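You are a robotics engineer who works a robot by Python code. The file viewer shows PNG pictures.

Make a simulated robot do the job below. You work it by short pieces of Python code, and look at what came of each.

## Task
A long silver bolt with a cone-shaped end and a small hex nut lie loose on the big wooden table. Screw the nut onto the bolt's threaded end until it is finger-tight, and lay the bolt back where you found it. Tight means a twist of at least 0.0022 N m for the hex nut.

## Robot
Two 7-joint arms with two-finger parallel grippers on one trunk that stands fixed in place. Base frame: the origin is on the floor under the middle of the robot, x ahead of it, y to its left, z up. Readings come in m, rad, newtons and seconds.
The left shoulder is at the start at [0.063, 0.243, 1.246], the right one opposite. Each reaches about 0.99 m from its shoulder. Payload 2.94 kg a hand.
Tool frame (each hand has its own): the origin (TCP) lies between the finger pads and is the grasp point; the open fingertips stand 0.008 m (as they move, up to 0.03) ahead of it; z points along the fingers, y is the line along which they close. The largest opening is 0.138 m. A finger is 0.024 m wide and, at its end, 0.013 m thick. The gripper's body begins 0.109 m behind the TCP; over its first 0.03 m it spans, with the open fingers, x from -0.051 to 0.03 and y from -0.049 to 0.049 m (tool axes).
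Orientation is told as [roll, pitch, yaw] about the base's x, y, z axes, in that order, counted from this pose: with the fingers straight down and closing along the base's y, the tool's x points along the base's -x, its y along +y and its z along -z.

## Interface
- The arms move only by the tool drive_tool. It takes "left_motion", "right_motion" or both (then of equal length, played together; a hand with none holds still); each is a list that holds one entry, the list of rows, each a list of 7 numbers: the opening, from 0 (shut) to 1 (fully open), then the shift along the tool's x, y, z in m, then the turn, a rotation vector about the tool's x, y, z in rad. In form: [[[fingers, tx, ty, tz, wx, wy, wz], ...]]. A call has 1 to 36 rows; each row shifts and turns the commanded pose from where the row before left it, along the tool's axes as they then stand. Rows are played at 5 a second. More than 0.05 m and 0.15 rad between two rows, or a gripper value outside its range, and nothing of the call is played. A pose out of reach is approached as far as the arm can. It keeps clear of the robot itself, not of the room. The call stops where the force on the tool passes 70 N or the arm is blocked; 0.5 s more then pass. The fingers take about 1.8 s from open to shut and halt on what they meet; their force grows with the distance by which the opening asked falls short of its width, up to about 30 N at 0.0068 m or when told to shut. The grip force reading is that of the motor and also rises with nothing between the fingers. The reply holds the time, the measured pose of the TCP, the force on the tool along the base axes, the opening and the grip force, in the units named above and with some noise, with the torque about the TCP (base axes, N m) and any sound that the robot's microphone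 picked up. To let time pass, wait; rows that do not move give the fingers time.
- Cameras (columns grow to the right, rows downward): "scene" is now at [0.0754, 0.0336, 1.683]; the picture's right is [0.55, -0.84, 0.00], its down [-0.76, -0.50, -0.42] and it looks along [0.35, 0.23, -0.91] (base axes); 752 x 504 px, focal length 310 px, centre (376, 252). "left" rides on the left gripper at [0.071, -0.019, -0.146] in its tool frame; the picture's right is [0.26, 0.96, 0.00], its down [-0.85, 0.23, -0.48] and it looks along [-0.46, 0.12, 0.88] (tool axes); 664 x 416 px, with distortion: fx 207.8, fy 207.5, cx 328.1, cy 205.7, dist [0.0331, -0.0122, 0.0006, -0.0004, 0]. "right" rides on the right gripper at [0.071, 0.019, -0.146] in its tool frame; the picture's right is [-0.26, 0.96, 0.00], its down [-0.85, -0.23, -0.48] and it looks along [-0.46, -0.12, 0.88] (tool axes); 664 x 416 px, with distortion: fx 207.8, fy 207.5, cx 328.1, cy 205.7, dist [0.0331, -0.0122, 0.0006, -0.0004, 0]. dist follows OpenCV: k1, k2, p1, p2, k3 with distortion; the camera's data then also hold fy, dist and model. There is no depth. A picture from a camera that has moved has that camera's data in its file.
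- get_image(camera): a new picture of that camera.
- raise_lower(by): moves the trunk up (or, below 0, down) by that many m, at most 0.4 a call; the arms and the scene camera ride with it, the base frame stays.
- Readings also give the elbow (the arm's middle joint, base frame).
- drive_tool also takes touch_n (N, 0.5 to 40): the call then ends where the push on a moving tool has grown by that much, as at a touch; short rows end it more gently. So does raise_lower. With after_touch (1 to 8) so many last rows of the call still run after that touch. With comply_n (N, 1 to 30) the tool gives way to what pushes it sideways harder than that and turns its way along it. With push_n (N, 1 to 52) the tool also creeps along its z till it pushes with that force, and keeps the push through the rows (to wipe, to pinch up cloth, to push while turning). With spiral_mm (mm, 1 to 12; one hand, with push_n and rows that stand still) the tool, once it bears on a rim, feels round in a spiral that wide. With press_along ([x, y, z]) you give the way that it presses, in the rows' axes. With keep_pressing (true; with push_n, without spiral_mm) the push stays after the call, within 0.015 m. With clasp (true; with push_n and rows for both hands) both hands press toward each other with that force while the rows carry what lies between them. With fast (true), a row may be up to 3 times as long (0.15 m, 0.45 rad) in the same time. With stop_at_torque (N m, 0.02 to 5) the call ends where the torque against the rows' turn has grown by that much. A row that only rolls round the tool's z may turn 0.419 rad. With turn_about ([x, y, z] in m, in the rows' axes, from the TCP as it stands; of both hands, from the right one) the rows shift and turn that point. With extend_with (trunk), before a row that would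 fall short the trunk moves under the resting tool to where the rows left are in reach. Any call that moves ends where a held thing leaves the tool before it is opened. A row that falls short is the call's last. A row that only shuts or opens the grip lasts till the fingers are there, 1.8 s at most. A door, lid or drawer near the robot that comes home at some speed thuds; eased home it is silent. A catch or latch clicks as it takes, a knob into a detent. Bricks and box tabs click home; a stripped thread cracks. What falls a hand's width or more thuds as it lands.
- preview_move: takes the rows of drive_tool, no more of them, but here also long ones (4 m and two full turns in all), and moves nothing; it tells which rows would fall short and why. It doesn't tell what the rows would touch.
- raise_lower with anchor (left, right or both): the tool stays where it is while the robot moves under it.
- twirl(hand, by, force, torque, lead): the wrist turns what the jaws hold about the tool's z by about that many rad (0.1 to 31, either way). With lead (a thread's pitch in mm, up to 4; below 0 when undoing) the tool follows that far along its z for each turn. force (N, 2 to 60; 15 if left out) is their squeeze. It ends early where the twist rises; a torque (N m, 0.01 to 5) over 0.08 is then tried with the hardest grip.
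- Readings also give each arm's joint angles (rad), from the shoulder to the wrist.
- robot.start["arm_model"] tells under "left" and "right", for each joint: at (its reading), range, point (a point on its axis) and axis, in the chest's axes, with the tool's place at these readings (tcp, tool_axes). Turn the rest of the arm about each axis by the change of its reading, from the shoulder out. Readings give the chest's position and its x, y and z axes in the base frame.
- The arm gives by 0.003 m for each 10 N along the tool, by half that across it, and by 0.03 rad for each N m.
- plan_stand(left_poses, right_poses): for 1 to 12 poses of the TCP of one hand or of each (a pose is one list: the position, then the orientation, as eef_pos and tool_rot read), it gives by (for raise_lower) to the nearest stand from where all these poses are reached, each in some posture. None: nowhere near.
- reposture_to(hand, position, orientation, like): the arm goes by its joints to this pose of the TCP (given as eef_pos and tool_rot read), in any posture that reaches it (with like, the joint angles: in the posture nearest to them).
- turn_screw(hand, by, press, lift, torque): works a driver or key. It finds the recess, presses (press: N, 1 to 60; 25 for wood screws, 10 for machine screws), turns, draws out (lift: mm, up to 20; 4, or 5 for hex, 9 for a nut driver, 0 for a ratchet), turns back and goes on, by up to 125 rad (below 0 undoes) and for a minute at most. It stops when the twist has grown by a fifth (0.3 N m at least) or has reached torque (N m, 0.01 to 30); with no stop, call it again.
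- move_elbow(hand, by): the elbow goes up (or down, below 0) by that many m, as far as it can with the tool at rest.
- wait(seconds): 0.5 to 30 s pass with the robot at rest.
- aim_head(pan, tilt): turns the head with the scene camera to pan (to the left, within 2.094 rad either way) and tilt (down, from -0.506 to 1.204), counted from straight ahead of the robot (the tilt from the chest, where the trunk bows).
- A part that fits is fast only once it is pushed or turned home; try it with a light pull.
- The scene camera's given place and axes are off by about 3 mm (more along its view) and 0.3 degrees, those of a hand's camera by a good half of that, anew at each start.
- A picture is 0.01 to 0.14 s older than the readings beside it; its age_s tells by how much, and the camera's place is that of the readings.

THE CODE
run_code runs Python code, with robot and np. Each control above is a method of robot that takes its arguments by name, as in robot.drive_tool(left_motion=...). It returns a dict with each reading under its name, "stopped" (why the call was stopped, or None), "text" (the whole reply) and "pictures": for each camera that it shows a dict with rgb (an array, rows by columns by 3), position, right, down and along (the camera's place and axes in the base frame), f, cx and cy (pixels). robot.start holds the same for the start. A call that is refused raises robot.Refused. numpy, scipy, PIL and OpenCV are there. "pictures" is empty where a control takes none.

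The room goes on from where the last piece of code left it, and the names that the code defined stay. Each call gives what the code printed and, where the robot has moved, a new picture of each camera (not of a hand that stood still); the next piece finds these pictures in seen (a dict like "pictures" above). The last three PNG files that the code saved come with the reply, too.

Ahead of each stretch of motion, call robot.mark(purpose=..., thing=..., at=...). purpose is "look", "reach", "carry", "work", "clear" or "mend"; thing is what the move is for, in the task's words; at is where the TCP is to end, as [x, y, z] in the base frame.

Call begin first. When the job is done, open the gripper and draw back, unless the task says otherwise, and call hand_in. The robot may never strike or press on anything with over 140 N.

Request:
begin()

```text
The code runs in /workdir/runs/start0.
clock: 0.0
left_eef_pos: [0.5759, 0.4084, 1.23]
left_tool_rot: [0.001, 0.0, -0.001]
left_force: [-0.7, -0.2, -0.1]
left_moment: [0.01, 0.03, 0.02]
left_opening: 0.1385
left_grip_force: 0.1
left_joint angles: [1.511, 1.344, -0.855, 1.627, 1.819, -2.011, 0.71]
left_elbow: [0.2778, 0.54, 1.3328]
right_eef_pos: [0.5637, -0.0622, 1.2308]
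right_tool_rot: [0.001, 0.002, 0.0]
right_force: [0.0, -0.1, -0.8]
right_moment: [0.0, -0.01, 0.02]
right_opening: 0.1379
right_grip_force: 0.1
right_joint angles: [1.805, 0.757, -1.089, 1.264, -1.37, 1.915, -2.187]
right_elbow: [0.4064, -0.3443, 1.3646]
trunk travel left (down, up): [-0.4, 0.334]
chest position: [0.0205, -0.0002, 1.2302]
chest axes: [[0.9984, -0.0004, -0.0568], [0.0004, 1.0, -0.0002], [0.0568, 0.0002, 0.9984]]
head pan, tilt: [0.583, 1.138]
at 0 s; pictures: scene, right, left
```

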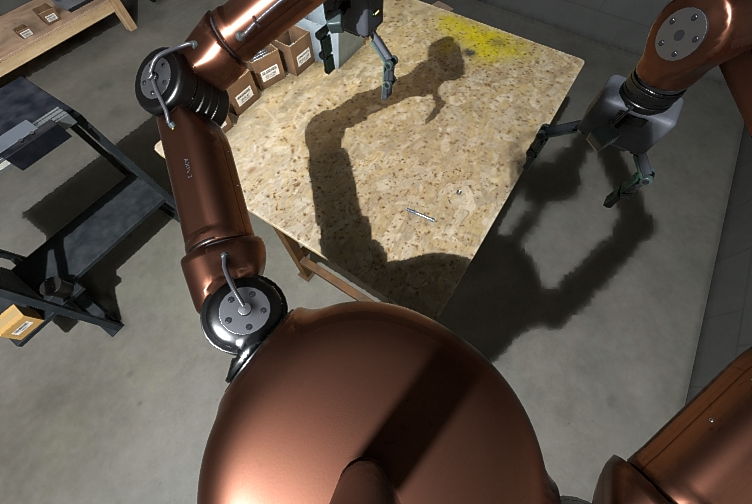

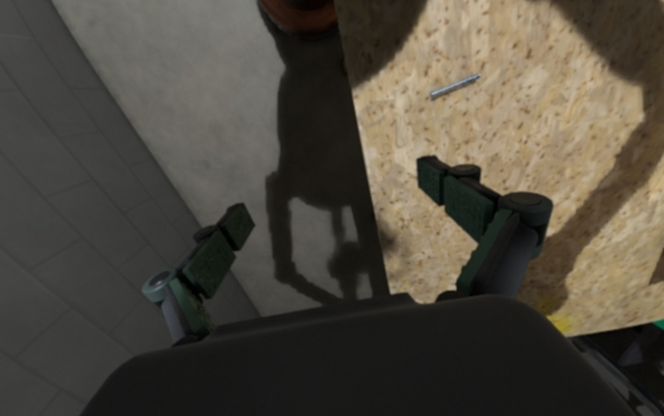

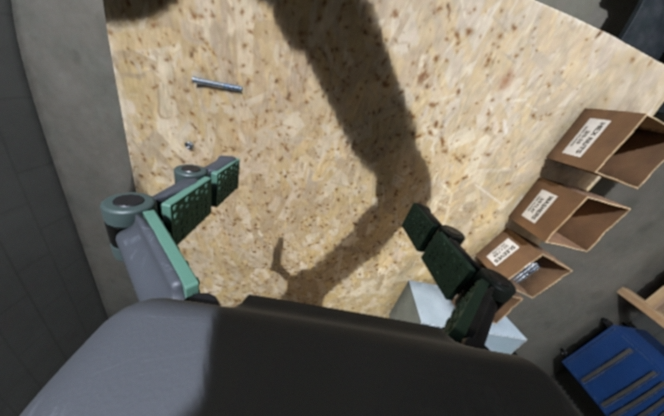

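```python
from PIL import Image
import cv2, json
s=robot.start
print(s.keys())
for k,v in s.items():
    if k not in('pictures','text'): print(k,v)
for c,p in s['pictures'].items():
    print(c,{k:(v if k!='rgb' else v.shape) for k,v in p.items()})
def crop(p,cx,cy,r,sc,name):
    im=Image.fromarray(np.asarray(p['rgb']).astype(np.uint8))
    x0,y0=int(cx-r),int(cy-r)
    im=im.crop((x0,y0,x0+2*r,y0+2*r)).resize((2*r*sc,2*r*sc),Image.BICUBIC)
    im.save(name); return x0,y0
P=s['pictures']
print(crop(P['scene'],435,205,45,10,'a.png'),crop(P['left'],215,110,50,9,'b.png'),crop(P['right'],455,90,40,10,'c.png'))
```

```text
dict_keys(['stopped', 'text', 'clock', 'left_eef_pos', 'left_tool_rot', 'left_force', 'left_moment', 'left_opening', 'left_grip_force', 'left_joint angles', 'left_elbow', 'right_eef_pos', 'right_tool_rot', 'right_force', 'right_moment', 'right_opening', 'right_grip_force', 'right_joint angles', 'right_elbow', 'trunk travel left (down, up)', 'chest position', 'chest axes', 'head pan, tilt', 'pictures', 'arm_model'])
stopped None
clock 0.0
left_eef_pos [0.5759, 0.4084, 1.23]
left_tool_rot [0.001, 0.0, -0.001]
left_force [-0.7, -0.2, -0.1]
left_moment [0.01, 0.03, 0.02]
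left_opening 0.1385
left_grip_force 0.1
left_joint angles [1.511, 1.344, -0.855, 1.627, 1.819, -2.011, 0.71]
left_elbow [0.2778, 0.54, 1.3328]
right_eef_pos [0.5637, -0.0622, 1.2308]
right_tool_rot [0.001, 0.002, 0.0]
right_force [0.0, -0.1, -0.8]
right_moment [0.0, -0.01, 0.02]
right_opening 0.1379
right_grip_force 0.1
right_joint angles [1.805, 0.757, -1.089, 1.264, -1.37, 1.915, -2.187]
right_elbow [0.4064, -0.3443, 1.3646]
trunk travel left (down, up) [-0.4, 0.334]
chest position [0.0205, -0.0002, 1.2302]
chest axes [[0.9984, -0.0004, -0.0568], [0.0004, 1.0, -0.0002], [0.0568, 0.0002, 0.9984]]
head pan, tilt [0.583, 1.138]
arm_model {'left': {'at': [1.51128, 1.3439, -0.85486, 1.62647, 1.81898, -2.0101, 0.70983], 'range': [[-1.15192, 2.96706], [-0.40143, 2.56563], [-2.56563, 2.56563], [0.03491, 2.51327], [-2.86234, 2.86234], [-2.00713, 2.00713], [-3.00197, 3.00197]], 'point': [[0.0195, 0.1747, 0.0002], [0.0413, 0.2425, 0.0198], [0.0977, 0.3363, 0.0453], [0.2511, 0.5377, 0.12], [0.3413, 0.4979, 0.1793], [0.5392, 0.4088, 0.2906], [0.5424, 0.4088, 0.2357]], 'axis': [[0.0001, -0.9553, -0.2957], [0.0592, -0.2952, 0.9536], [-0.5018, -0.8346, -0.2272], [0.5217, -0.0825, -0.8492], [-0.661, 0.5903, -0.4634], [-0.6511, -0.7581, -0.0371], [-0.0567, -0.0002, 0.9984]], 'slides': [False, False, False, False, False, False, False], 'tcp': [0.5538, 0.4089, 0.034], 'tool_axes': [[-0.9984, 0.0005, -0.0567], [0.0005, 1.0, 0.0002], [0.0567, 0.0002, -0.9984]]}, 'right': {'at': [1.8045, 0.75835, -1.08978, 1.26397, -1.37096, 1.91498, -2.18777], 'range': [[-1.15192, 2.96706], [-0.40143, 2.56563], [-2.56563, 2.56563], [0.03491, 2.51327], [-2.86234, 2.86234], [-2.00713, 2.00713], [-3.00197, 3.00197]], 'point': [[0.0195, -0.1752, 0.0001], [0.0408, -0.2412, 0.0258], [0.1388, -0.2818, 0.0628], [0.3761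, -0.3474, 0.158], [0.4579, -0.2822, 0.206], [0.5279, -0.064, 0.2896], [0.531, -0.064, 0.2347]], 'axis': [[-0.0001, -0.9554, 0.2953], [0.2318, -0.2873, -0.9294], [0.8723, -0.3614, 0.3293], [-0.4047, -0.1558, 0.9011], [0.525, 0.7673, 0.3684], [-0.8142, 0.5788, -0.0453], [0.0563, 0.0011, -0.9984]], 'slides': [False, False, False, False, False, False, False], 'tcp': [0.5424, -0.0637, 0.033], 'tool_axes': [[-0.9984, 0.0003, -0.0563], [0.0003, 1.0, 0.0011], [0.0563, 0.0011, -0.9984]]}}
scene {'position': array([0.0754, 0.0336, 1.683 ]), 'right': array([ 0.5497, -0.8354,  0.    ]), 'down': array([-0.7586, -0.4992, -0.4188]), 'along': array([ 0.3499,  0.2302, -0.9081]), 'f': 309.8, 'cx': 376.0, 'cy': 252.0, 'age_s': 0.02, 'rgb': (504, 752, 3)}
right {'position': array([ 0.4953, -0.0462,  1.3759]), 'right': array([2.634e-01, 9.647e-01, 8.000e-04]), 'down': array([ 0.8494, -0.2323,  0.4739]), 'along': array([ 0.4573, -0.1242, -0.8806]), 'f': 207.8, 'cx': 328.1, 'cy': 205.7, 'fy': 207.5, 'dist': array([ 0.0331, -0.0122,  0.0006, -0.0004,  0.    ]), 'model': 'radial', 'age_s': 0.022, 'rgb': (416, 664, 3)}
left {'position': array([0.5068, 0.3898, 1.3765]), 'right': array([-2.613e-01,  9.652e-01, -2.000e-04]), 'down': array([0.8495, 0.23  , 0.4747]), 'along': array([ 0.4582,  0.1239, -0.8802]), 'f': 207.8, 'cx': 328.1, 'cy': 205.7, 'fy': 207.5, 'dist': array([ 0.0331, -0.0122,  0.0006, -0.0004,  0.    ]), 'model': 'radial', 'age_s': 0.022, 'rgb': (416, 664, 3)}
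(390, 160) (165, 60) (415, 50)
at 0 s; pictures: a.png, b.png, c.png
```

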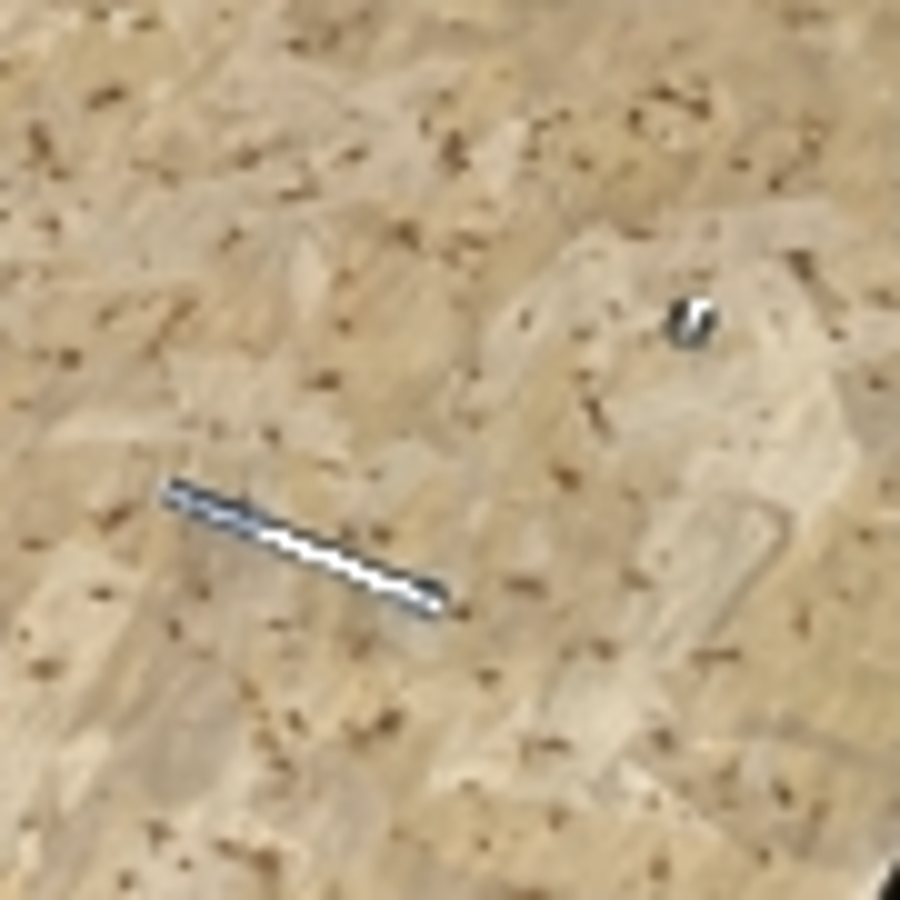

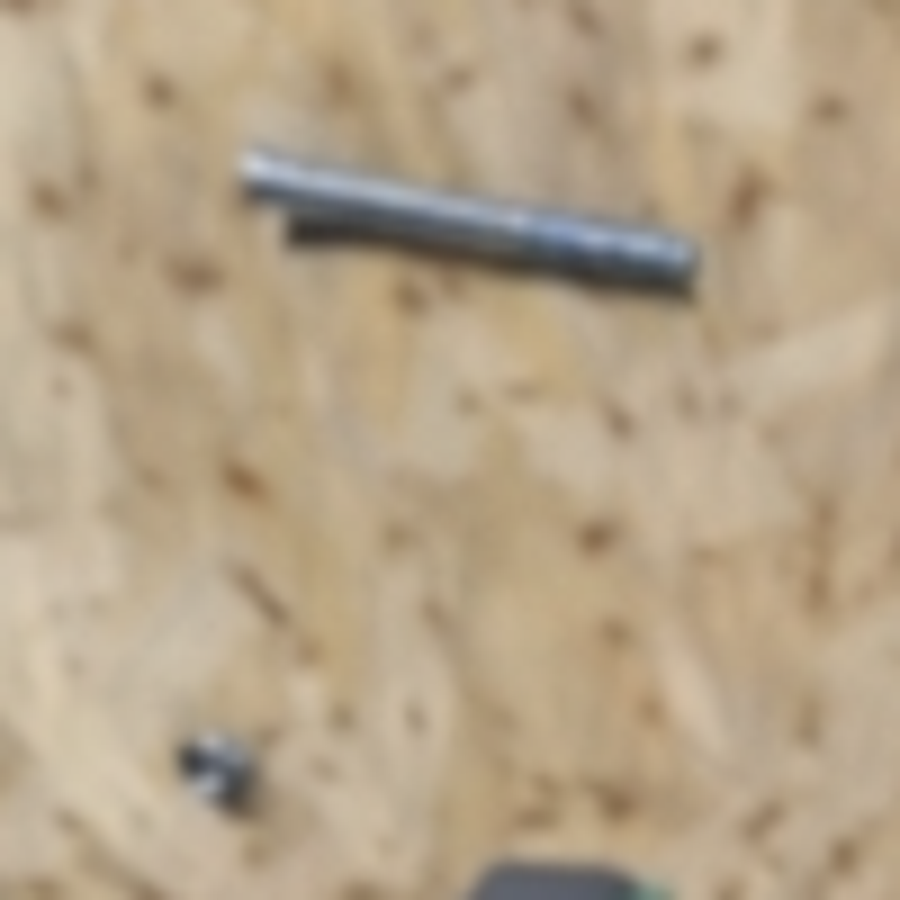

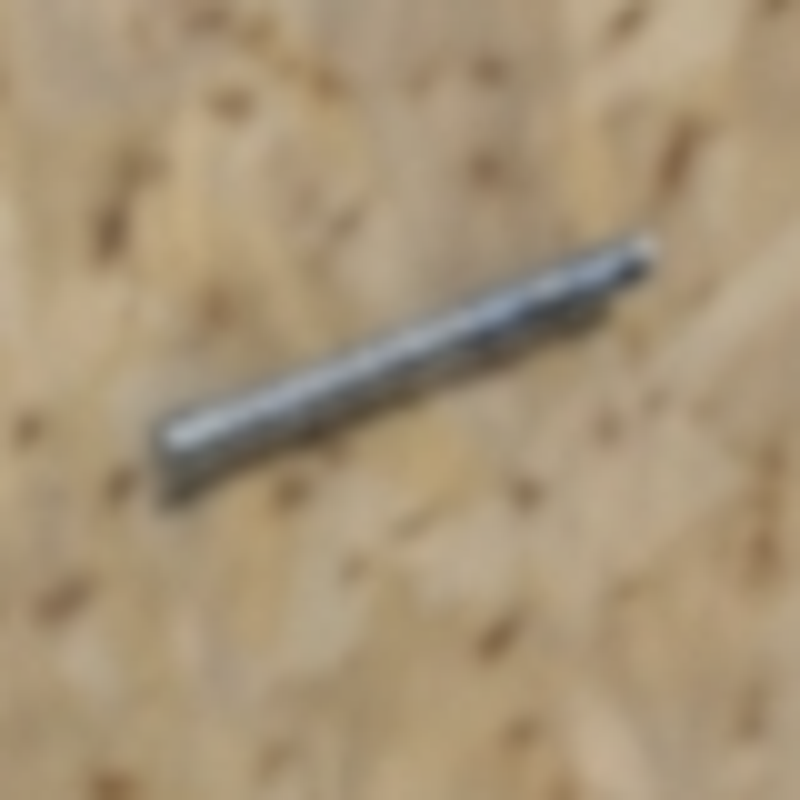

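```python
from scipy.spatial.transform import Rotation as Rot
np.set_printoptions(precision=4,suppress=True,linewidth=150)
def KD(p):
    K=np.array([[p['f'],0,p['cx']],[0,p.get('fy',p['f']),p['cy']],[0,0,1.]])
    return K,np.array(p.get('dist',np.zeros(5)),float)
def camR(p): return np.array([p['right'],p['down'],p['along']]).T
def ray(p,u,v):
    K,D=KD(p)
    n=cv2.undistortPointsIter(np.array([[[u,v]]],float),K,D,None,None,(3,50,1e-9))[0,0]
    d=camR(p)@np.array([n[0],n[1],1.]); return np.array(p['position']),d/np.linalg.norm(d)
def proj(p,X):
    K,D=KD(p); X=np.atleast_2d(X)
    c=(X-p['position'])@camR(p)
    return cv2.projectPoints(c.astype(float),np.zeros(3),np.zeros(3),K,D)[0][:,0]
def tri(obs):
    A=np.zeros((3,3));b=np.zeros(3);rs=[ray(*o) for o in obs]
    for o,d in rs:
        M=np.eye(3)-np.outer(d,d);A+=M;b+=M@o
    X=np.linalg.solve(A,b)
    return X,[np.linalg.norm(np.cross(X-o,d)) for o,d in rs]
def onz(p,u,v,z):
    o,d=ray(p,u,v); return o+d*(z-o[2])/d[2]
P0=P
for off in (0,0.5):
    print(tri([(P['scene'],434.3-off,220.3-off),(P['left'],192.2-off,79.1-off),(P['right'],431.2-off,94.5-off)]))
    print(tri([(P['scene'],406.5-off,209-off),(P['left'],242.2-off,89.1-off),(P['right'],480.5-off,75-off)]))
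    print(tri([(P['scene'],459-off,192.3-off),(P['left'],188.7-off,145.3-off)]))
# table features
print(tri([(P['left'],165+595/9,60+538/9),(P['right'],415+49.7,50+63.8)]))
print(tri([(P['left'],165+408/9,60+295/9),(P['right'],415+29,50+49)]))
print(tri([(P['left'],165+158/9,60+92/9),(P['right'],415+2.8,50+43)]))
print(tri([(P['left'],165+745/9,60+200/9),(P['right'],415+68,50+16)]))
print(robot.start['text'])
print([m for m in dir(robot) if not m.startswith('_')])
```

```text
(array([0.5498, 0.143 , 0.9178]), [np.float64(0.0041557492363802516), np.float64(0.003696872120613678), np.float64(0.00179424627200246)])
(array([0.5416, 0.2313, 0.9143]), [np.float64(0.004828673192163244), np.float64(0.0035013116890258472), np.float64(0.0032946752225832252)])
(array([0.6796, 0.1277, 0.9122]), [np.float64(0.0042016007362617475), np.float64(0.004201600736261857)])
(array([0.549 , 0.1432, 0.9191]), [np.float64(0.004169375480076754), np.float64(0.003932464570232461), np.float64(0.00039394855416354977)])
(array([0.5409, 0.2313, 0.9155]), [np.float64(0.004338588953868718), np.float64(0.0038527531402385213), np.float64(0.0018422727011195802)])
(array([0.6771, 0.1292, 0.9165]), [np.float64(0.0042445685741196604), np.float64(0.0042445685741196735)])
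(array([0.6055, 0.2105, 0.9129]), [np.float64(0.000754799474358958), np.float64(0.0007547994743589556)])
(array([0.5666, 0.1703, 0.9135]), [np.float64(0.0007062002689218771), np.float64(0.0007062002689218329)])
(array([0.5424, 0.1217, 0.9138]), [np.float64(0.0008197798557929081), np.float64(0.0008197798557929107)])
(array([0.5299, 0.2384, 0.914 ]), [np.float64(0.00030112258990720763), np.float64(0.00030112258990712566)])
clock: 0.0
left_eef_pos: [0.5759, 0.4084, 1.23]
left_tool_rot: [0.001, 0.0, -0.001]
left_force: [-0.7, -0.2, -0.1]
left_moment: [0.01, 0.03, 0.02]
left_opening: 0.1385
left_grip_force: 0.1
left_joint angles: [1.511, 1.344, -0.855, 1.627, 1.819, -2.011, 0.71]
left_elbow: [0.2778, 0.54, 1.3328]
right_eef_pos: [0.5637, -0.0622, 1.2308]
right_tool_rot: [0.001, 0.002, 0.0]
right_force: [0.0, -0.1, -0.8]
right_moment: [0.0, -0.01, 0.02]
right_opening: 0.1379
right_grip_force: 0.1
right_joint angles: [1.805, 0.757, -1.089, 1.264, -1.37, 1.915, -2.187]
right_elbow: [0.4064, -0.3443, 1.3646]
trunk travel left (down, up): [-0.4, 0.334]
chest position: [0.0205, -0.0002, 1.2302]
chest axes: [[0.9984, -0.0004, -0.0568], [0.0004, 1.0, -0.0002], [0.0568, 0.0002, 0.9984]]
head pan, tilt: [0.583, 1.138]
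['Refused', 'start']
at 0 s; pictures: none, as the robot has not moved
```

```python
R0=np.diag([-1.,1,-1])
def rpy2R(r): return Rot.from_euler('xyz',r).as_matrix()@R0
def R2rpy(R): return Rot.from_matrix(R@R0.T).as_euler('xyz')
last=dict(robot.start)
def pose(h,r=None):
    r=r or last
    return np.array(r[h+'_eef_pos'],float),rpy2R(r[h+'_tool_rot'])
def rows_from(p,R,poses,ops):
    rows=[]
    for (q,Q),o in zip(poses,ops):
        rows.append([float(np.clip(o,0,1))]+[float(x) for x in R.T@(q-p)]+[float(x) for x in Rot.from_matrix(R.T@Q).as_rotvec()])
        p,R=q,Q
    return rows
def ease(n):
    t=np.arange(1,n+1)/n
    return 0.5-0.5*np.cos(np.pi*t)
def path(p,R,q,Q,o0,o1,n=None,via=None,v=0.04,w=0.13,rs=(0,1)):
    q=np.array(q,float)
    rv=Rot.from_matrix(R.T@Q).as_rotvec()
    C=[p]+([np.array(x,float) for x in via] if via else [])+[q]
    def bez(s):
        c=list(C)
        while len(c)>1: c=[(1-s)*a+s*b for a,b in zip(c[:-1],c[1:])]
        return c[0]
    def make(n):
        S=ease(n)
        def rr(s):
            return np.clip((s-rs[0])/(rs[1]-rs[0]),0,1)
        poses=[(bez(s),R@Rot.from_rotvec(rv*rr(s)).as_matrix()) for s in S]
        return rows_from(p,R,poses,[o0+(o1-o0)*min(1,(i+1)/max(1,n-2)) for i in range(n)])
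    if n: return make(n)
    for n in range(3,80):
        a=np.array(make(n))
        if np.linalg.norm(a[:,1:4],axis=1).max()<=v and np.linalg.norm(a[:,4:],axis=1).max()<=w: return make(n)
def show(r,hs=('left','right')):
    global last
    last={**last,**r}
    print('t',r.get('clock'),'stopped:',r.get('stopped'))
    for h in hs:
        print(' ',h,*[f"{k}={r.get(h+'_'+k)}" for k in('eef_pos','tool_rot','force','moment','opening','grip_force','joint angles')])
    return r
ZT=0.9135
for uv in [(547,160),(512,217),(478,258),(392,315),(595,175)]: print(onz(P['left'],*uv,ZT))
for uv in [(105,0),(133,190)]: print('edge',onz(P['left'],*uv,ZT))
print('nut',onz(P['left'],188.2,144.8,ZT+0.004))
print('bolt',onz(P['left'],191.7,78.6,ZT+0.005),onz(P['left'],241.7,88.6,ZT+0.004),onz(P['right'],430.7,94,ZT+0.005),onz(P['right'],480,74.5,ZT+0.004))
# left horizontal pointing -y
def Rz_x(z,x):
    z=np.array(z,float);z/=np.linalg.norm(z);x=np.array(x,float);x=x-z*(x@z);x/=np.linalg.norm(x)
    return np.array([x,np.cross(z,x),z]).T
RLh=Rz_x([0.09,-1,0],[-1,0,0])
print(R2rpy(RLh))
r=robot.plan_stand(left_poses=[[0.677,0.129,0.944,0,0,0],[0.54,0.22,1.10,*R2rpy(RLh)]],right_poses=[[0.547,0.17,0.944,0,0,-1.48],[0.547,0.14,1.125,0,0,-1.48]])
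print(r['text'])
p,R=pose('left')
rows=rows_from(p,R,[(np.array([0.677,0.129,1.0]),rpy2R([0,0,0])),(np.array([0.677,0.129,.944]),rpy2R([0,0,0])),(np.array([0.54,0.3,1.10]),RLh)],[.3]*3)
print(robot.preview_move(left_motion=[rows])['text'])
```

```text
[0.5089 0.894  0.9135]
[0.6562 0.9182 0.9135]
[0.8001 0.9165 0.9135]
[1.1074 0.7829 0.9135]
[0.5093 1.0264 0.9135]
edge [0.4738 0.0039 0.9135]
edge [ 0.8281 -0.0054  0.9135]
nut [0.6807 0.1267 0.9175]
bolt [0.552  0.1397 0.9185] [0.5436 0.2292 0.9175] [0.5495 0.1436 0.9185] [0.5416 0.232  0.9175]
[-1.5708  0.      0.0898]
by: -0.1
every row is in reach
at 0 s; pictures: scene
```

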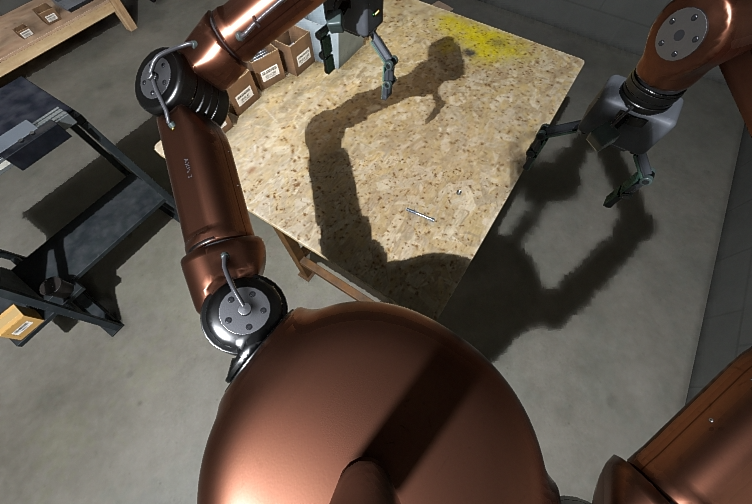

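```python
for kw in [dict(left_poses=[[0.677,0.129,0.944,0,0,0]]),dict(left_poses=[[0.54,0.22,1.10,*R2rpy(RLh)]]),dict(right_poses=[[0.547,0.17,0.944,0,0,-1.48]]),dict(right_poses=[[0.547,0.14,1.125,0,0,-1.48]]),dict(left_poses=[[0.677,0.129,1.0,0,0,0]])]:
    print(kw,robot.plan_stand(**kw)['text'])
p,R=pose('right')
rows=rows_from(p,R,[(np.array([0.547,0.17,1.0]),rpy2R([0,0,-1.48])),(np.array([0.547,0.17,.944]),rpy2R([0,0,-1.48])),(np.array([0.547,0.14,1.125]),rpy2R([0,0,-1.48]))],[.3]*3)
r=robot.preview_move(right_motion=[rows]);print(r['text'],r.keys())
AM=robot.start['arm_model']
def fk(h,q,r=None,allp=False):
    r=r or last
    m=AM[h];Rm=np.eye(3);t=np.zeros(3);pts=[]
    for i in range(7):
        a=np.array(m['axis'][i]);a/=np.linalg.norm(a);c=np.array(m['point'][i])
        pts.append(Rm@c+t)
        Ri=Rot.from_rotvec(a*(q[i]-m['at'][i])).as_matrix()
        t=t+Rm@(c-Ri@c);Rm=Rm@Ri
    C=np.array(r['chest axes']).T;cp=np.array(r['chest position'])
    pos=cp+C@(Rm@np.array(m['tcp'])+t);Rt=C@Rm@np.array(m['tool_axes']).T
    if allp: return pos,Rt,[cp+C@x for x in pts]
    return pos,Rt
from scipy.optimize import least_squares
def ik(h,p,R,q0,reg=0.003):
    rg=np.array(AM[h]['range']);q0=np.clip(q0,rg[:,0]+1e-3,rg[:,1]-1e-3)
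    def f(q):
        a,B=fk(h,q);return np.r_[a-p,0.3*Rot.from_matrix(B@R.T).as_rotvec(),reg*(q-q0)]
    s=least_squares(f,q0,bounds=(rg[:,0],rg[:,1]));return s.x,np.linalg.norm(s.fun[:6])
print(fk('left',last['left_joint angles']))
q,e=ik('left',np.array([0.677,0.129,0.944]),rpy2R([0,0,0]),last['left_joint angles']);print(q,e,fk('left',q,allp=True)[2][3])
q,e=ik('left',np.array([0.54,0.22,1.1]),RLh,q);print(q,e,fk('left',q,allp=True)[2][3])
q,e=ik('right',np.array([0.547,0.17,0.944]),rpy2R([0,0,-1.48]),last['right_joint angles']);print(q,e,fk('right',q,allp=True)[2][3])
q,e=ik('right',np.array([0.547,0.14,1.125]),rpy2R([0,0,-1.48]),q);print(q,e,fk('right',q,allp=True)[2][3])
```

```text
{'left_poses': [[0.677, 0.129, 0.944, 0, 0, 0]]} by: -0.2
{'left_poses': [[0.54, 0.22, 1.1, np.float64(-1.5707963267948966), np.float64(0.0), np.float64(0.08975817418995025)]]} by: 0.0
{'right_poses': [[0.547, 0.17, 0.944, 0, 0, -1.48]]} by: -0.2
{'right_poses': [[0.547, 0.14, 1.125, 0, 0, -1.48]]} by: 0.0
{'left_poses': [[0.677, 0.129, 1.0, 0, 0, 0]]} by: -0.1
every row is in reach dict_keys(['stopped', 'text', 'every row is in reach', 'pictures'])
(array([0.5752, 0.4086, 1.2324]), array([[-1.    ,  0.001 , -0.0011],
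       [ 0.001 ,  1.    ,  0.0009],
       [ 0.0011,  0.0009, -1.    ]]))
[ 1.3436  0.6816 -1.1297  1.4546  1.4246 -1.6069  1.0131] 3.0228691377841082e-05 [0.412  0.3709 1.1932]
[ 0.3643  0.6686  0.2435  1.8253  2.1675 -1.4331  0.6478] 6.65810229151801e-05 [0.1855 0.4761 0.9651]
[ 1.5909  0.1484 -1.2784  0.9675 -1.6387  1.5257 -0.5418] 7.390357030156953e-05 [ 0.4271 -0.1554  1.2188]
[ 1.8009  0.2844 -1.1453  1.0152 -1.4975  1.755  -0.547 ] 8.75407778175807e-06 [ 0.4279 -0.1795  1.3164]
at 0 s; pictures: scene
```

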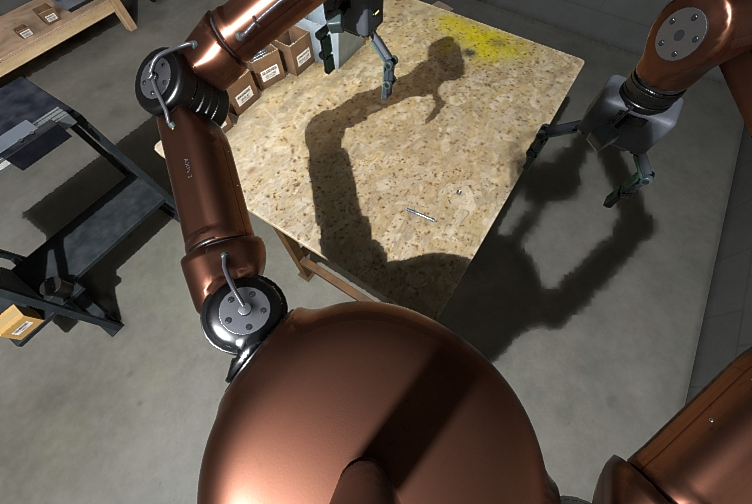

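```python
for q4 in np.arange(0.1,1.7,0.2):
    q=np.array([1.59,0.148,-1.278,q4,-1.64,1.52,-0.54]);pts=fk('right',q,allp=True)[2];print(round(q4,2),np.linalg.norm(pts[5]-pts[1]))
for uv in [(220,205),(330,260),(405,305)]: print('near edge',onz(P['scene'],*uv,ZT))
ql,_=ik('left',np.array([0.677,0.129,0.944]),rpy2R([0,0,0]),last['left_joint angles'])
qr,_=ik('right',np.array([0.547,0.17,0.944]),rpy2R([0,0,-1.48]),last['right_joint angles'])
for ang in (0,30,45,60,90):
  for c in ([0.55,0.12,1.12],[0.55,0.06,1.10]):
    a=np.radians(ang);Rr=Rot.from_euler('x',a).as_matrix()@rpy2R([0,0,-np.pi/2])
    Rr=Rot.from_euler('z',0.09).as_matrix()@Rr
    b=Rr[:,0]; pr=np.array(c); pl=pr+Rr[:,2]*0.025+b*0.085
    Rl=Rz_x(-b,[-1,0,0])
    q1,e1=ik('left',pl,Rl,ql);q2,e2=ik('right',pr,Rr,qr)
    print(ang,c,q1.round(2),round(e1,4),fk('left',q1,allp=True)[2][3].round(2),'|',q2.round(2),round(e2,4),fk('right',q2,allp=True)[2][3].round(2))
```

```text
0.1 0.7218691030900182
0.3 0.7142021038990731
0.5 0.699410779366355
0.7 0.6776437333583771
0.9 0.6491197830098712
1.1 0.6141259405195745
1.3 0.5730148391365598
1.5 0.5262017308205157
near edge [0.2469 0.6956 0.9135]
near edge [0.2837 0.3194 0.9135]
near edge [0.2887 0.0859 0.9135]
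0 [0.55, 0.12, 1.12] [ 0.37  0.66  0.21  1.84  2.15 -1.4   0.64] 0.0001 [0.19 0.47 0.96] | [ 1.78  0.33 -1.15  1.07 -1.5   1.75 -0.54] 0.0 [ 0.43 -0.2   1.31]
0 [0.55, 0.06, 1.1] [ 0.36  0.61  0.09  1.91  2.07 -1.28  0.64] 0.0001 [0.19 0.46 0.95] | [ 1.7   0.48 -1.15  1.25 -1.5   1.73 -0.53] 0.0 [ 0.44 -0.26  1.3 ]
30 [0.55, 0.12, 1.12] [ 0.62  1.03 -0.01  1.97  2.04 -1.42  0.9 ] 0.0001 [0.23 0.55 1.1 ] | [ 1.47  0.54 -0.92  1.36 -1.44  1.43 -0.57] 0.0 [ 0.43 -0.31  1.23]
30 [0.55, 0.06, 1.1] [ 0.66  1.01 -0.17  2.05  1.95 -1.27  0.96] 0.0001 [0.25 0.54 1.09] | [ 1.38  0.66 -0.9   1.47 -1.42  1.43 -0.62] 0.0 [ 0.42 -0.36  1.21]
45 [0.55, 0.12, 1.12] [ 0.96  1.3  -0.41  1.98  2.11 -1.33  0.94] 0.0001 [0.25 0.57 1.22] | [ 1.28  0.57 -0.79  1.44 -1.4   1.28 -0.65] 0.0 [ 0.42 -0.34  1.17]
45 [0.55, 0.06, 1.1] [ 0.99  1.19 -0.48  2.06  1.97 -1.28  1.08] 0.0001 [0.28 0.55 1.2 ] | [ 1.18  0.68 -0.75  1.52 -1.37  1.31 -0.72] 0.0 [ 0.39 -0.39  1.15]
60 [0.55, 0.12, 1.12] [ 1.26  1.26 -0.63  1.98  2.02 -1.5   1.09] 0.0001 [0.29 0.54 1.27] | [ 1.08  0.53 -0.64  1.49 -1.36  1.18 -0.79] 0.0 [ 0.39 -0.35  1.09]
60 [0.55, 0.06, 1.1] [ 1.27  1.14 -0.67  2.02  1.91 -1.46  1.22] 0.0 [0.32 0.51 1.25] | [ 0.97  0.62 -0.58  1.54 -1.32  1.23 -0.86] 0.0001 [ 0.36 -0.4   1.08]
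90 [0.55, 0.12, 1.12] [ 1.65  0.97 -0.92  1.85  1.9  -1.91  1.32] 0.0 [0.37 0.43 1.34] | [ 0.73  0.27 -0.38  1.44 -1.23  1.12 -1.17] 0.0001 [ 0.31 -0.3   0.96]
90 [0.55, 0.06, 1.1] [ 1.66  0.84 -0.95  1.83  1.85 -1.88  1.4 ] 0.0 [0.4  0.39 1.33] | [ 0.65  0.33 -0.31  1.46 -1.19  1.22 -1.22] 0.0001 [ 0.29 -0.33  0.95]
at 0 s; pictures: none, as the robot has not moved
```

```python
NUT=np.array([0.679,0.128,ZT])
robot.mark(purpose='reach',thing='hex nut',at=[0.679,0.128,0.944])
p,R=pose('left')
CL=(np.array([0.679,0.128,0.99]),rpy2R([0,0,0]))
rows=path(p,R,*CL,1.0,0.22,via=[[0.665,0.16,1.10]])
print(len(rows))
r=show(robot.drive_tool(left_motion=[rows]));print(r['text'])
```

```text
17
t 3.9 stopped: None
  left eef_pos=[0.6791, 0.1271, 0.9909] tool_rot=[-0.002, 0.005, 0.003] force=[0.8, 0.6, -0.2] moment=[-0.01, -0.01, 0.0] opening=0.0301 grip_force=0.1 joint angles=[1.517, 0.74, -1.286, 1.457, 1.607, -1.539, 1.023]
  right eef_pos=[0.5639, -0.0622, 1.2311] tool_rot=[0.001, 0.002, 0.0] force=[-0.7, 0.3, 0.1] moment=[-0.01, 0.02, -0.01] opening=0.1379 grip_force=0.1 joint angles=[1.803, 0.757, -1.091, 1.264, -1.372, 1.913, -2.189]
clock: 3.9
left_eef_pos: [0.6791, 0.1271, 0.9909]
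left_tool_rot: [-0.002, 0.005, 0.003]
left_force: [0.8, 0.6, -0.2]
left_moment: [-0.01, -0.01, 0.0]
left_opening: 0.0301
left_grip_force: 0.1
left_joint angles: [1.517, 0.74, -1.286, 1.457, 1.607, -1.539, 1.023]
left_elbow: [0.4159, 0.3744, 1.2571]
right_eef_pos: [0.5639, -0.0622, 1.2311]
right_tool_rot: [0.001, 0.002, 0.0]
right_force: [-0.7, 0.3, 0.1]
right_moment: [-0.01, 0.02, -0.01]
right_opening: 0.1379
right_grip_force: 0.1
right_joint angles: [1.803, 0.757, -1.091, 1.264, -1.372, 1.913, -2.189]
right_elbow: [0.4035, -0.3452, 1.3626]
left joints allow a turn about the tool's z of: [4.014, -1.92]
trunk travel left (down, up): [-0.4, 0.334]
chest position: [0.0201, -0.0002, 1.2308]
chest axes: [[0.9984, 0.0, -0.0561], [0.0, 1.0, -0.0001], [0.0561, 0.0001, 0.9984]]
head pan, tilt: [0.583, 1.138]
at 4 s; pictures: scene, left
```

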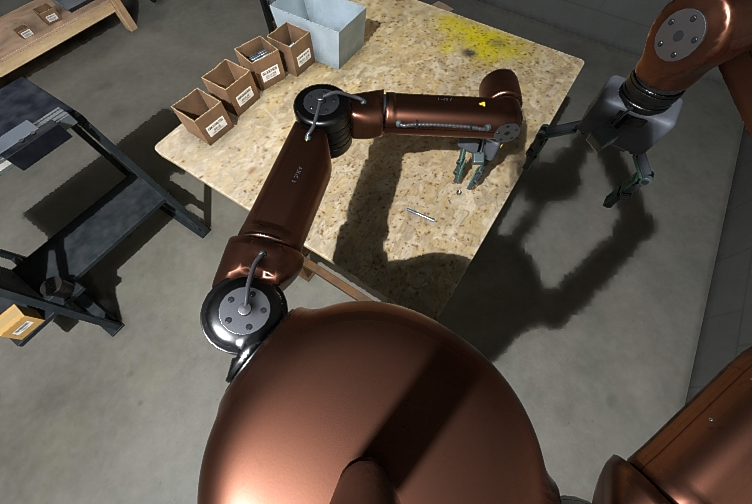

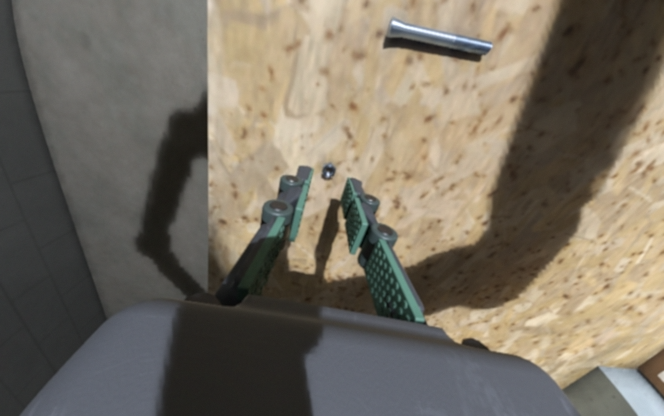

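```python
def grab(c,n=6):
    ps=[robot.get_image(camera=c) for _ in range(n)]
    ps=[x['pictures'][c] for x in ps]
    p=dict(ps[-1]);p['rgb']=np.mean([np.asarray(x['rgb'],float) for x in ps],0)
    for k in('position','right','down','along'): p[k]=np.mean([x[k] for x in ps],0)
    return p
def ortho(p,c,ex,ey,hx,hy,res,name=None,grid=0.005,gain=1.0):
    # image right = ex, image down = ey
    xs=np.arange(-hx,hx,res);ys=np.arange(-hy,hy,res)
    X=np.array(c)[None,None]+xs[None,:,None]*np.array(ex)+ys[:,None,None]*np.array(ey)
    K,D=KD(p);cc=(X-p['position'])@camR(p);x=cc[...,0]/cc[...,2];y=cc[...,1]/cc[...,2];r2=x*x+y*y
    k=1+D[0]*r2+D[1]*r2*r2
    u=K[0,0]*(x*k+2*D[2]*x*y+D[3]*(r2+2*x*x))+K[0,2];v=K[1,1]*(y*k+D[2]*(r2+2*y*y)+2*D[3]*x*y)+K[1,2]
    im=cv2.remap(np.asarray(p['rgb'],np.float32),u.astype(np.float32),v.astype(np.float32),cv2.INTER_LANCZOS4)
    out=np.clip(im*gain,0,255).astype(np.uint8).copy()
    if grid:
        for g in np.arange(-int(hx/grid),int(hx/grid)+1):
            for h in np.arange(-int(hy/grid),int(hy/grid)+1):
                cv2.circle(out,(int(round((g*grid+hx)/res)),int(round((h*grid+hy)/res))),3 if g==0 and h==0 else 1,(255,0,0),-1)
    if name: Image.fromarray(out).save(name)
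    return im
L1=grab('left',8)
print({k:v for k,v in L1.items() if k!='rgb'})
crop(L1,328,185,45,10,'a.png')
ortho(L1,[0.679,0.128,ZT+0.006],[0,1,0],[1,0,0],0.02,0.02,0.00005,'b.png')
ortho(L1,[0.546,0.186,ZT+0.004],[0,1,0],[1,0,0],0.06,0.025,0.0001,'c.png')
```

```text
{'position': array([0.6092, 0.1088, 1.136 ]), 'right': array([-0.2647,  0.9643, -0.0003]), 'down': array([0.8498, 0.2334, 0.4727]), 'along': array([ 0.4559,  0.1249, -0.8812]), 'f': 207.8, 'cx': 328.1, 'cy': 205.7, 'fy': 207.5, 'dist': array([ 0.0331, -0.0122,  0.0006, -0.0004,  0.    ]), 'model': 'radial', 'age_s': 0.02}
at 4 s; pictures: a.png, b.png, c.png
```

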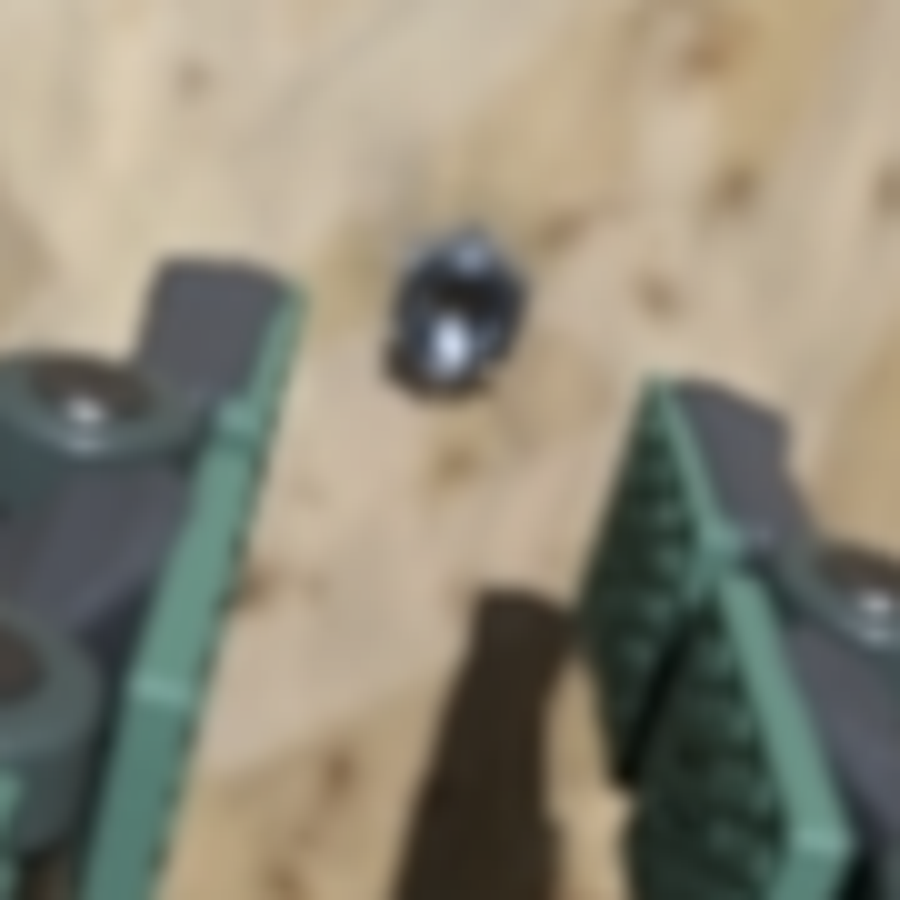

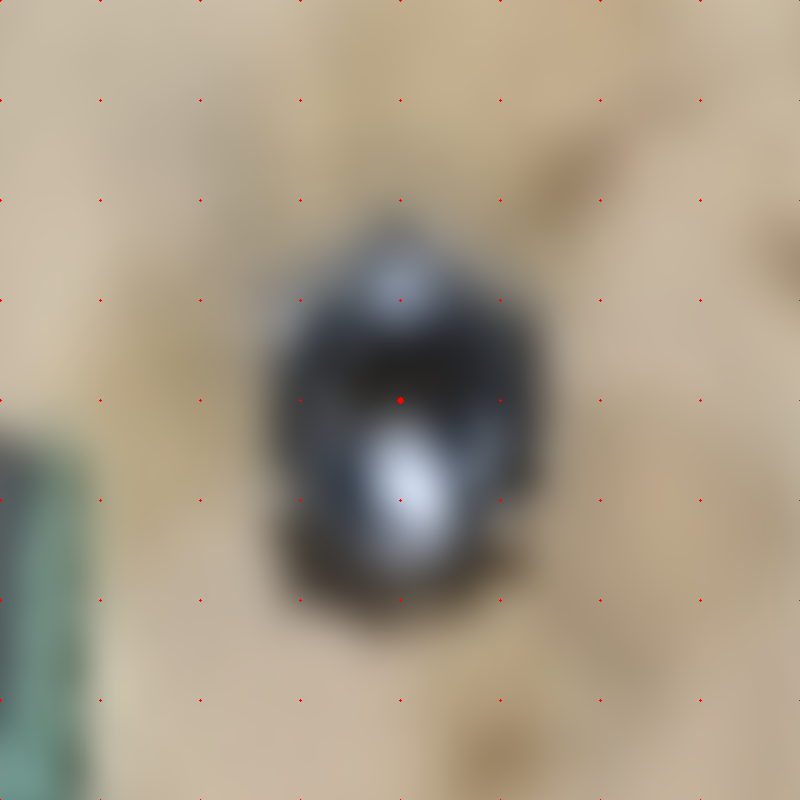

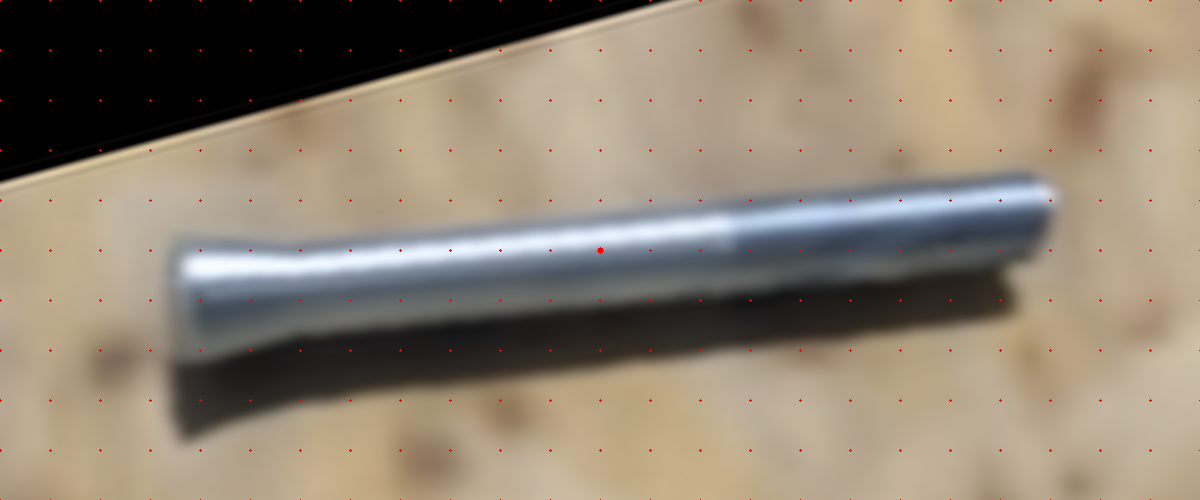

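```python
def gray(im): 
    g=im.mean(2);return g-cv2.GaussianBlur(g,(0,0),12)
def sweep(pa,pb,c,hx,hy,zs,res=0.0005):
    for z in zs:
        a=gray(ortho(pa,[c[0],c[1],z],[0,1,0],[1,0,0],hx,hy,res,grid=0));b=gray(ortho(pb,[c[0],c[1],z],[0,1,0],[1,0,0],hx,hy,res,grid=0))
        m=cv2.matchTemplate(a,b[14:-14,14:-14],cv2.TM_CCOEFF_NORMED);m2=cv2.resize(m,None,fx=5,fy=5,interpolation=cv2.INTER_CUBIC)
        i,j=np.unravel_index(m2.argmax(),m2.shape);print(round(z,4),round(float(m2.max()),3),'dx,dy mm',((i-2)/5-14)*res*1e3,((j-2)/5-14)*res*1e3)
sweep(P0['left'],L1,[0.60,0.17],0.06,0.035,[0.910,0.912,0.914,0.916]);print()
sweep(P0['right'],L1,[0.59,0.17],0.06,0.025,[0.910,0.912,0.914,0.916])
def toolcam(p,h,r=None):
    t,R=pose(h,r);q=dict(p);q['position']=R.T@(p['position']-t)
    for k in('right','down','along'):q[k]=R.T@p[k]
    return q
T1=toolcam(L1,'left');print(T1['position'],T1['right'],T1['down'],T1['along'])
for z in (0.015,0.02,0.025,0.03):
    print(z,[onz(T1,*uv,z)[:2] for uv in[(312.8,168),(347.3,177),(340.5,198.5)]])
ortho(T1,[0,0,0.028],[0,1,0],[-1,0,0],0.04,0.03,0.0001,'a.png',gain=1.3)
ortho(T1,[0,0.015,0.0],[1,0,0],[0,0,-1],0.03,0.05,0.0001,'b.png',gain=1.6)
```

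```text
0.91 0.979 dx,dy mm 2.1999999999999993 -2.7
0.912 0.978 dx,dy mm 1.6999999999999993 -1.2000000000000002
0.914 0.974 dx,dy mm 1.0999999999999996 0.40000000000000036
0.916 0.966 dx,dy mm 0.5999999999999996 1.9000000000000004

0.91 0.975 dx,dy mm 0.2999999999999998 0.40000000000000036
0.912 0.976 dx,dy mm -0.2999999999999998 0.20000000000000018
0.914 0.974 dx,dy mm -0.9000000000000004 -0.20000000000000018
0.916 0.968 dx,dy mm -1.5999999999999996 -0.5999999999999996
[ 0.0707 -0.0184 -0.1447] [ 0.2618  0.9651 -0.0003] [-0.8481  0.2299 -0.4774] [-0.4607  0.1253  0.8787]
0.015 [array([ 0.0167, -0.0163]), array([0.0167, 0.0125]), array([-0.0035,  0.0128])]
0.02 [array([ 0.0151, -0.0162]), array([0.015 , 0.0135]), array([-0.0058,  0.0138])]
0.025 [array([ 0.0134, -0.0162]), array([0.0133, 0.0144]), array([-0.0081,  0.0148])]
0.03 [array([ 0.0117, -0.0161]), array([0.0116, 0.0154]), array([-0.0104,  0.0158])]
at 4 s; pictures: a.png, b.png
```

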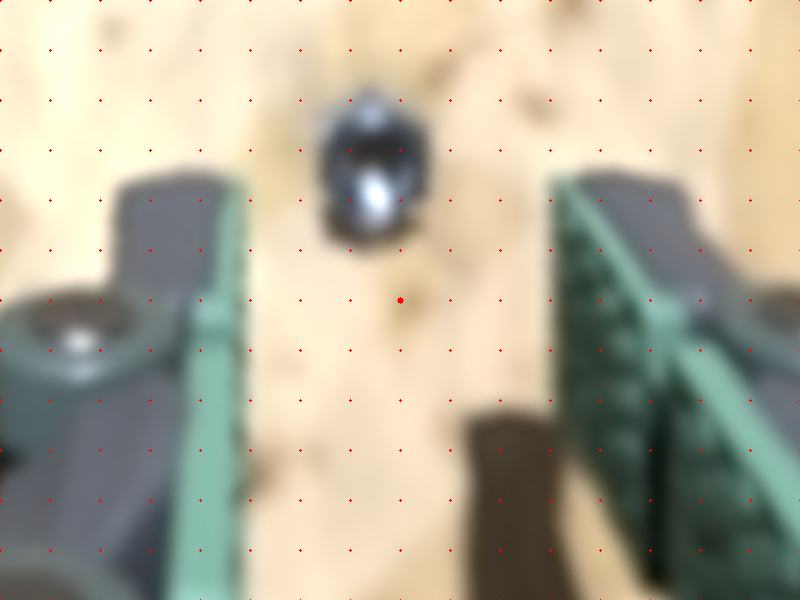

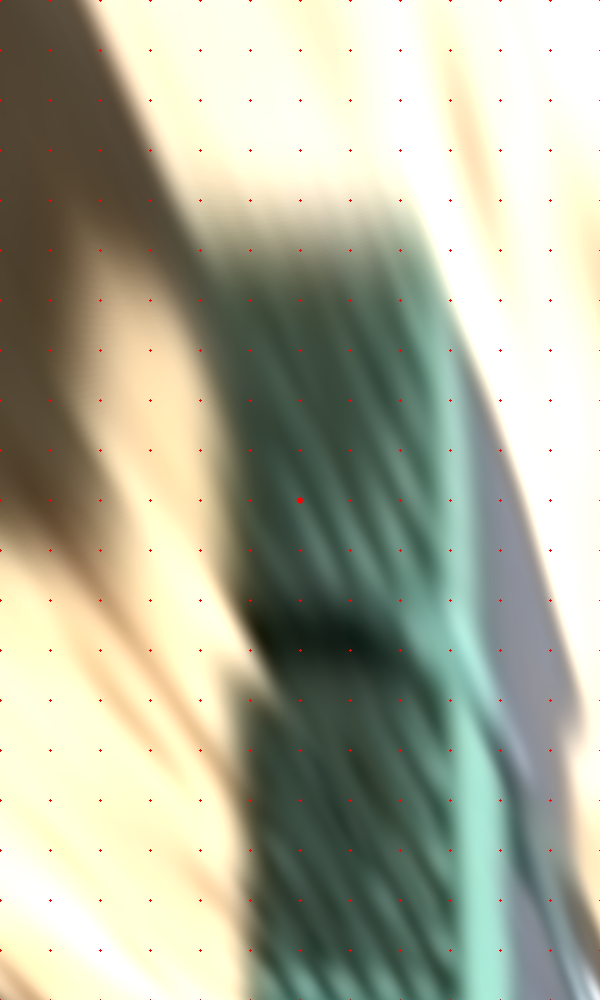

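```python
new=(np.array([0.6797,0.1290,0.950]),rpy2R([0,0,0]))
rows=path(*CL,*new,0.22,0.17,n=5);CL=new
r=show(robot.drive_tool(left_motion=[rows]),['left'])
L2=grab('left',8);T2=toolcam(L2,'left')
ortho(L2,[0.679,0.128,ZT+0.0065],[0,1,0],[1,0,0],0.025,0.02,0.00005,'b.png')
ortho(T2,[0,0,0.029],[0,1,0],[-1,0,0],0.025,0.02,0.00005,'a.png',gain=1.2)
```

```text
t 5.4 stopped: None
  left eef_pos=[0.6781, 0.1295, 0.9505] tool_rot=[0.004, -0.001, 0.004] force=[-0.8, -0.3, 0.6] moment=[-0.02, 0.0, 0.0] opening=0.0227 grip_force=0.0 joint angles=[1.48, 0.73, -1.33, 1.459, 1.571, -1.478, 1.026]
at 5 s; pictures: scene, left, b.png, a.png
```

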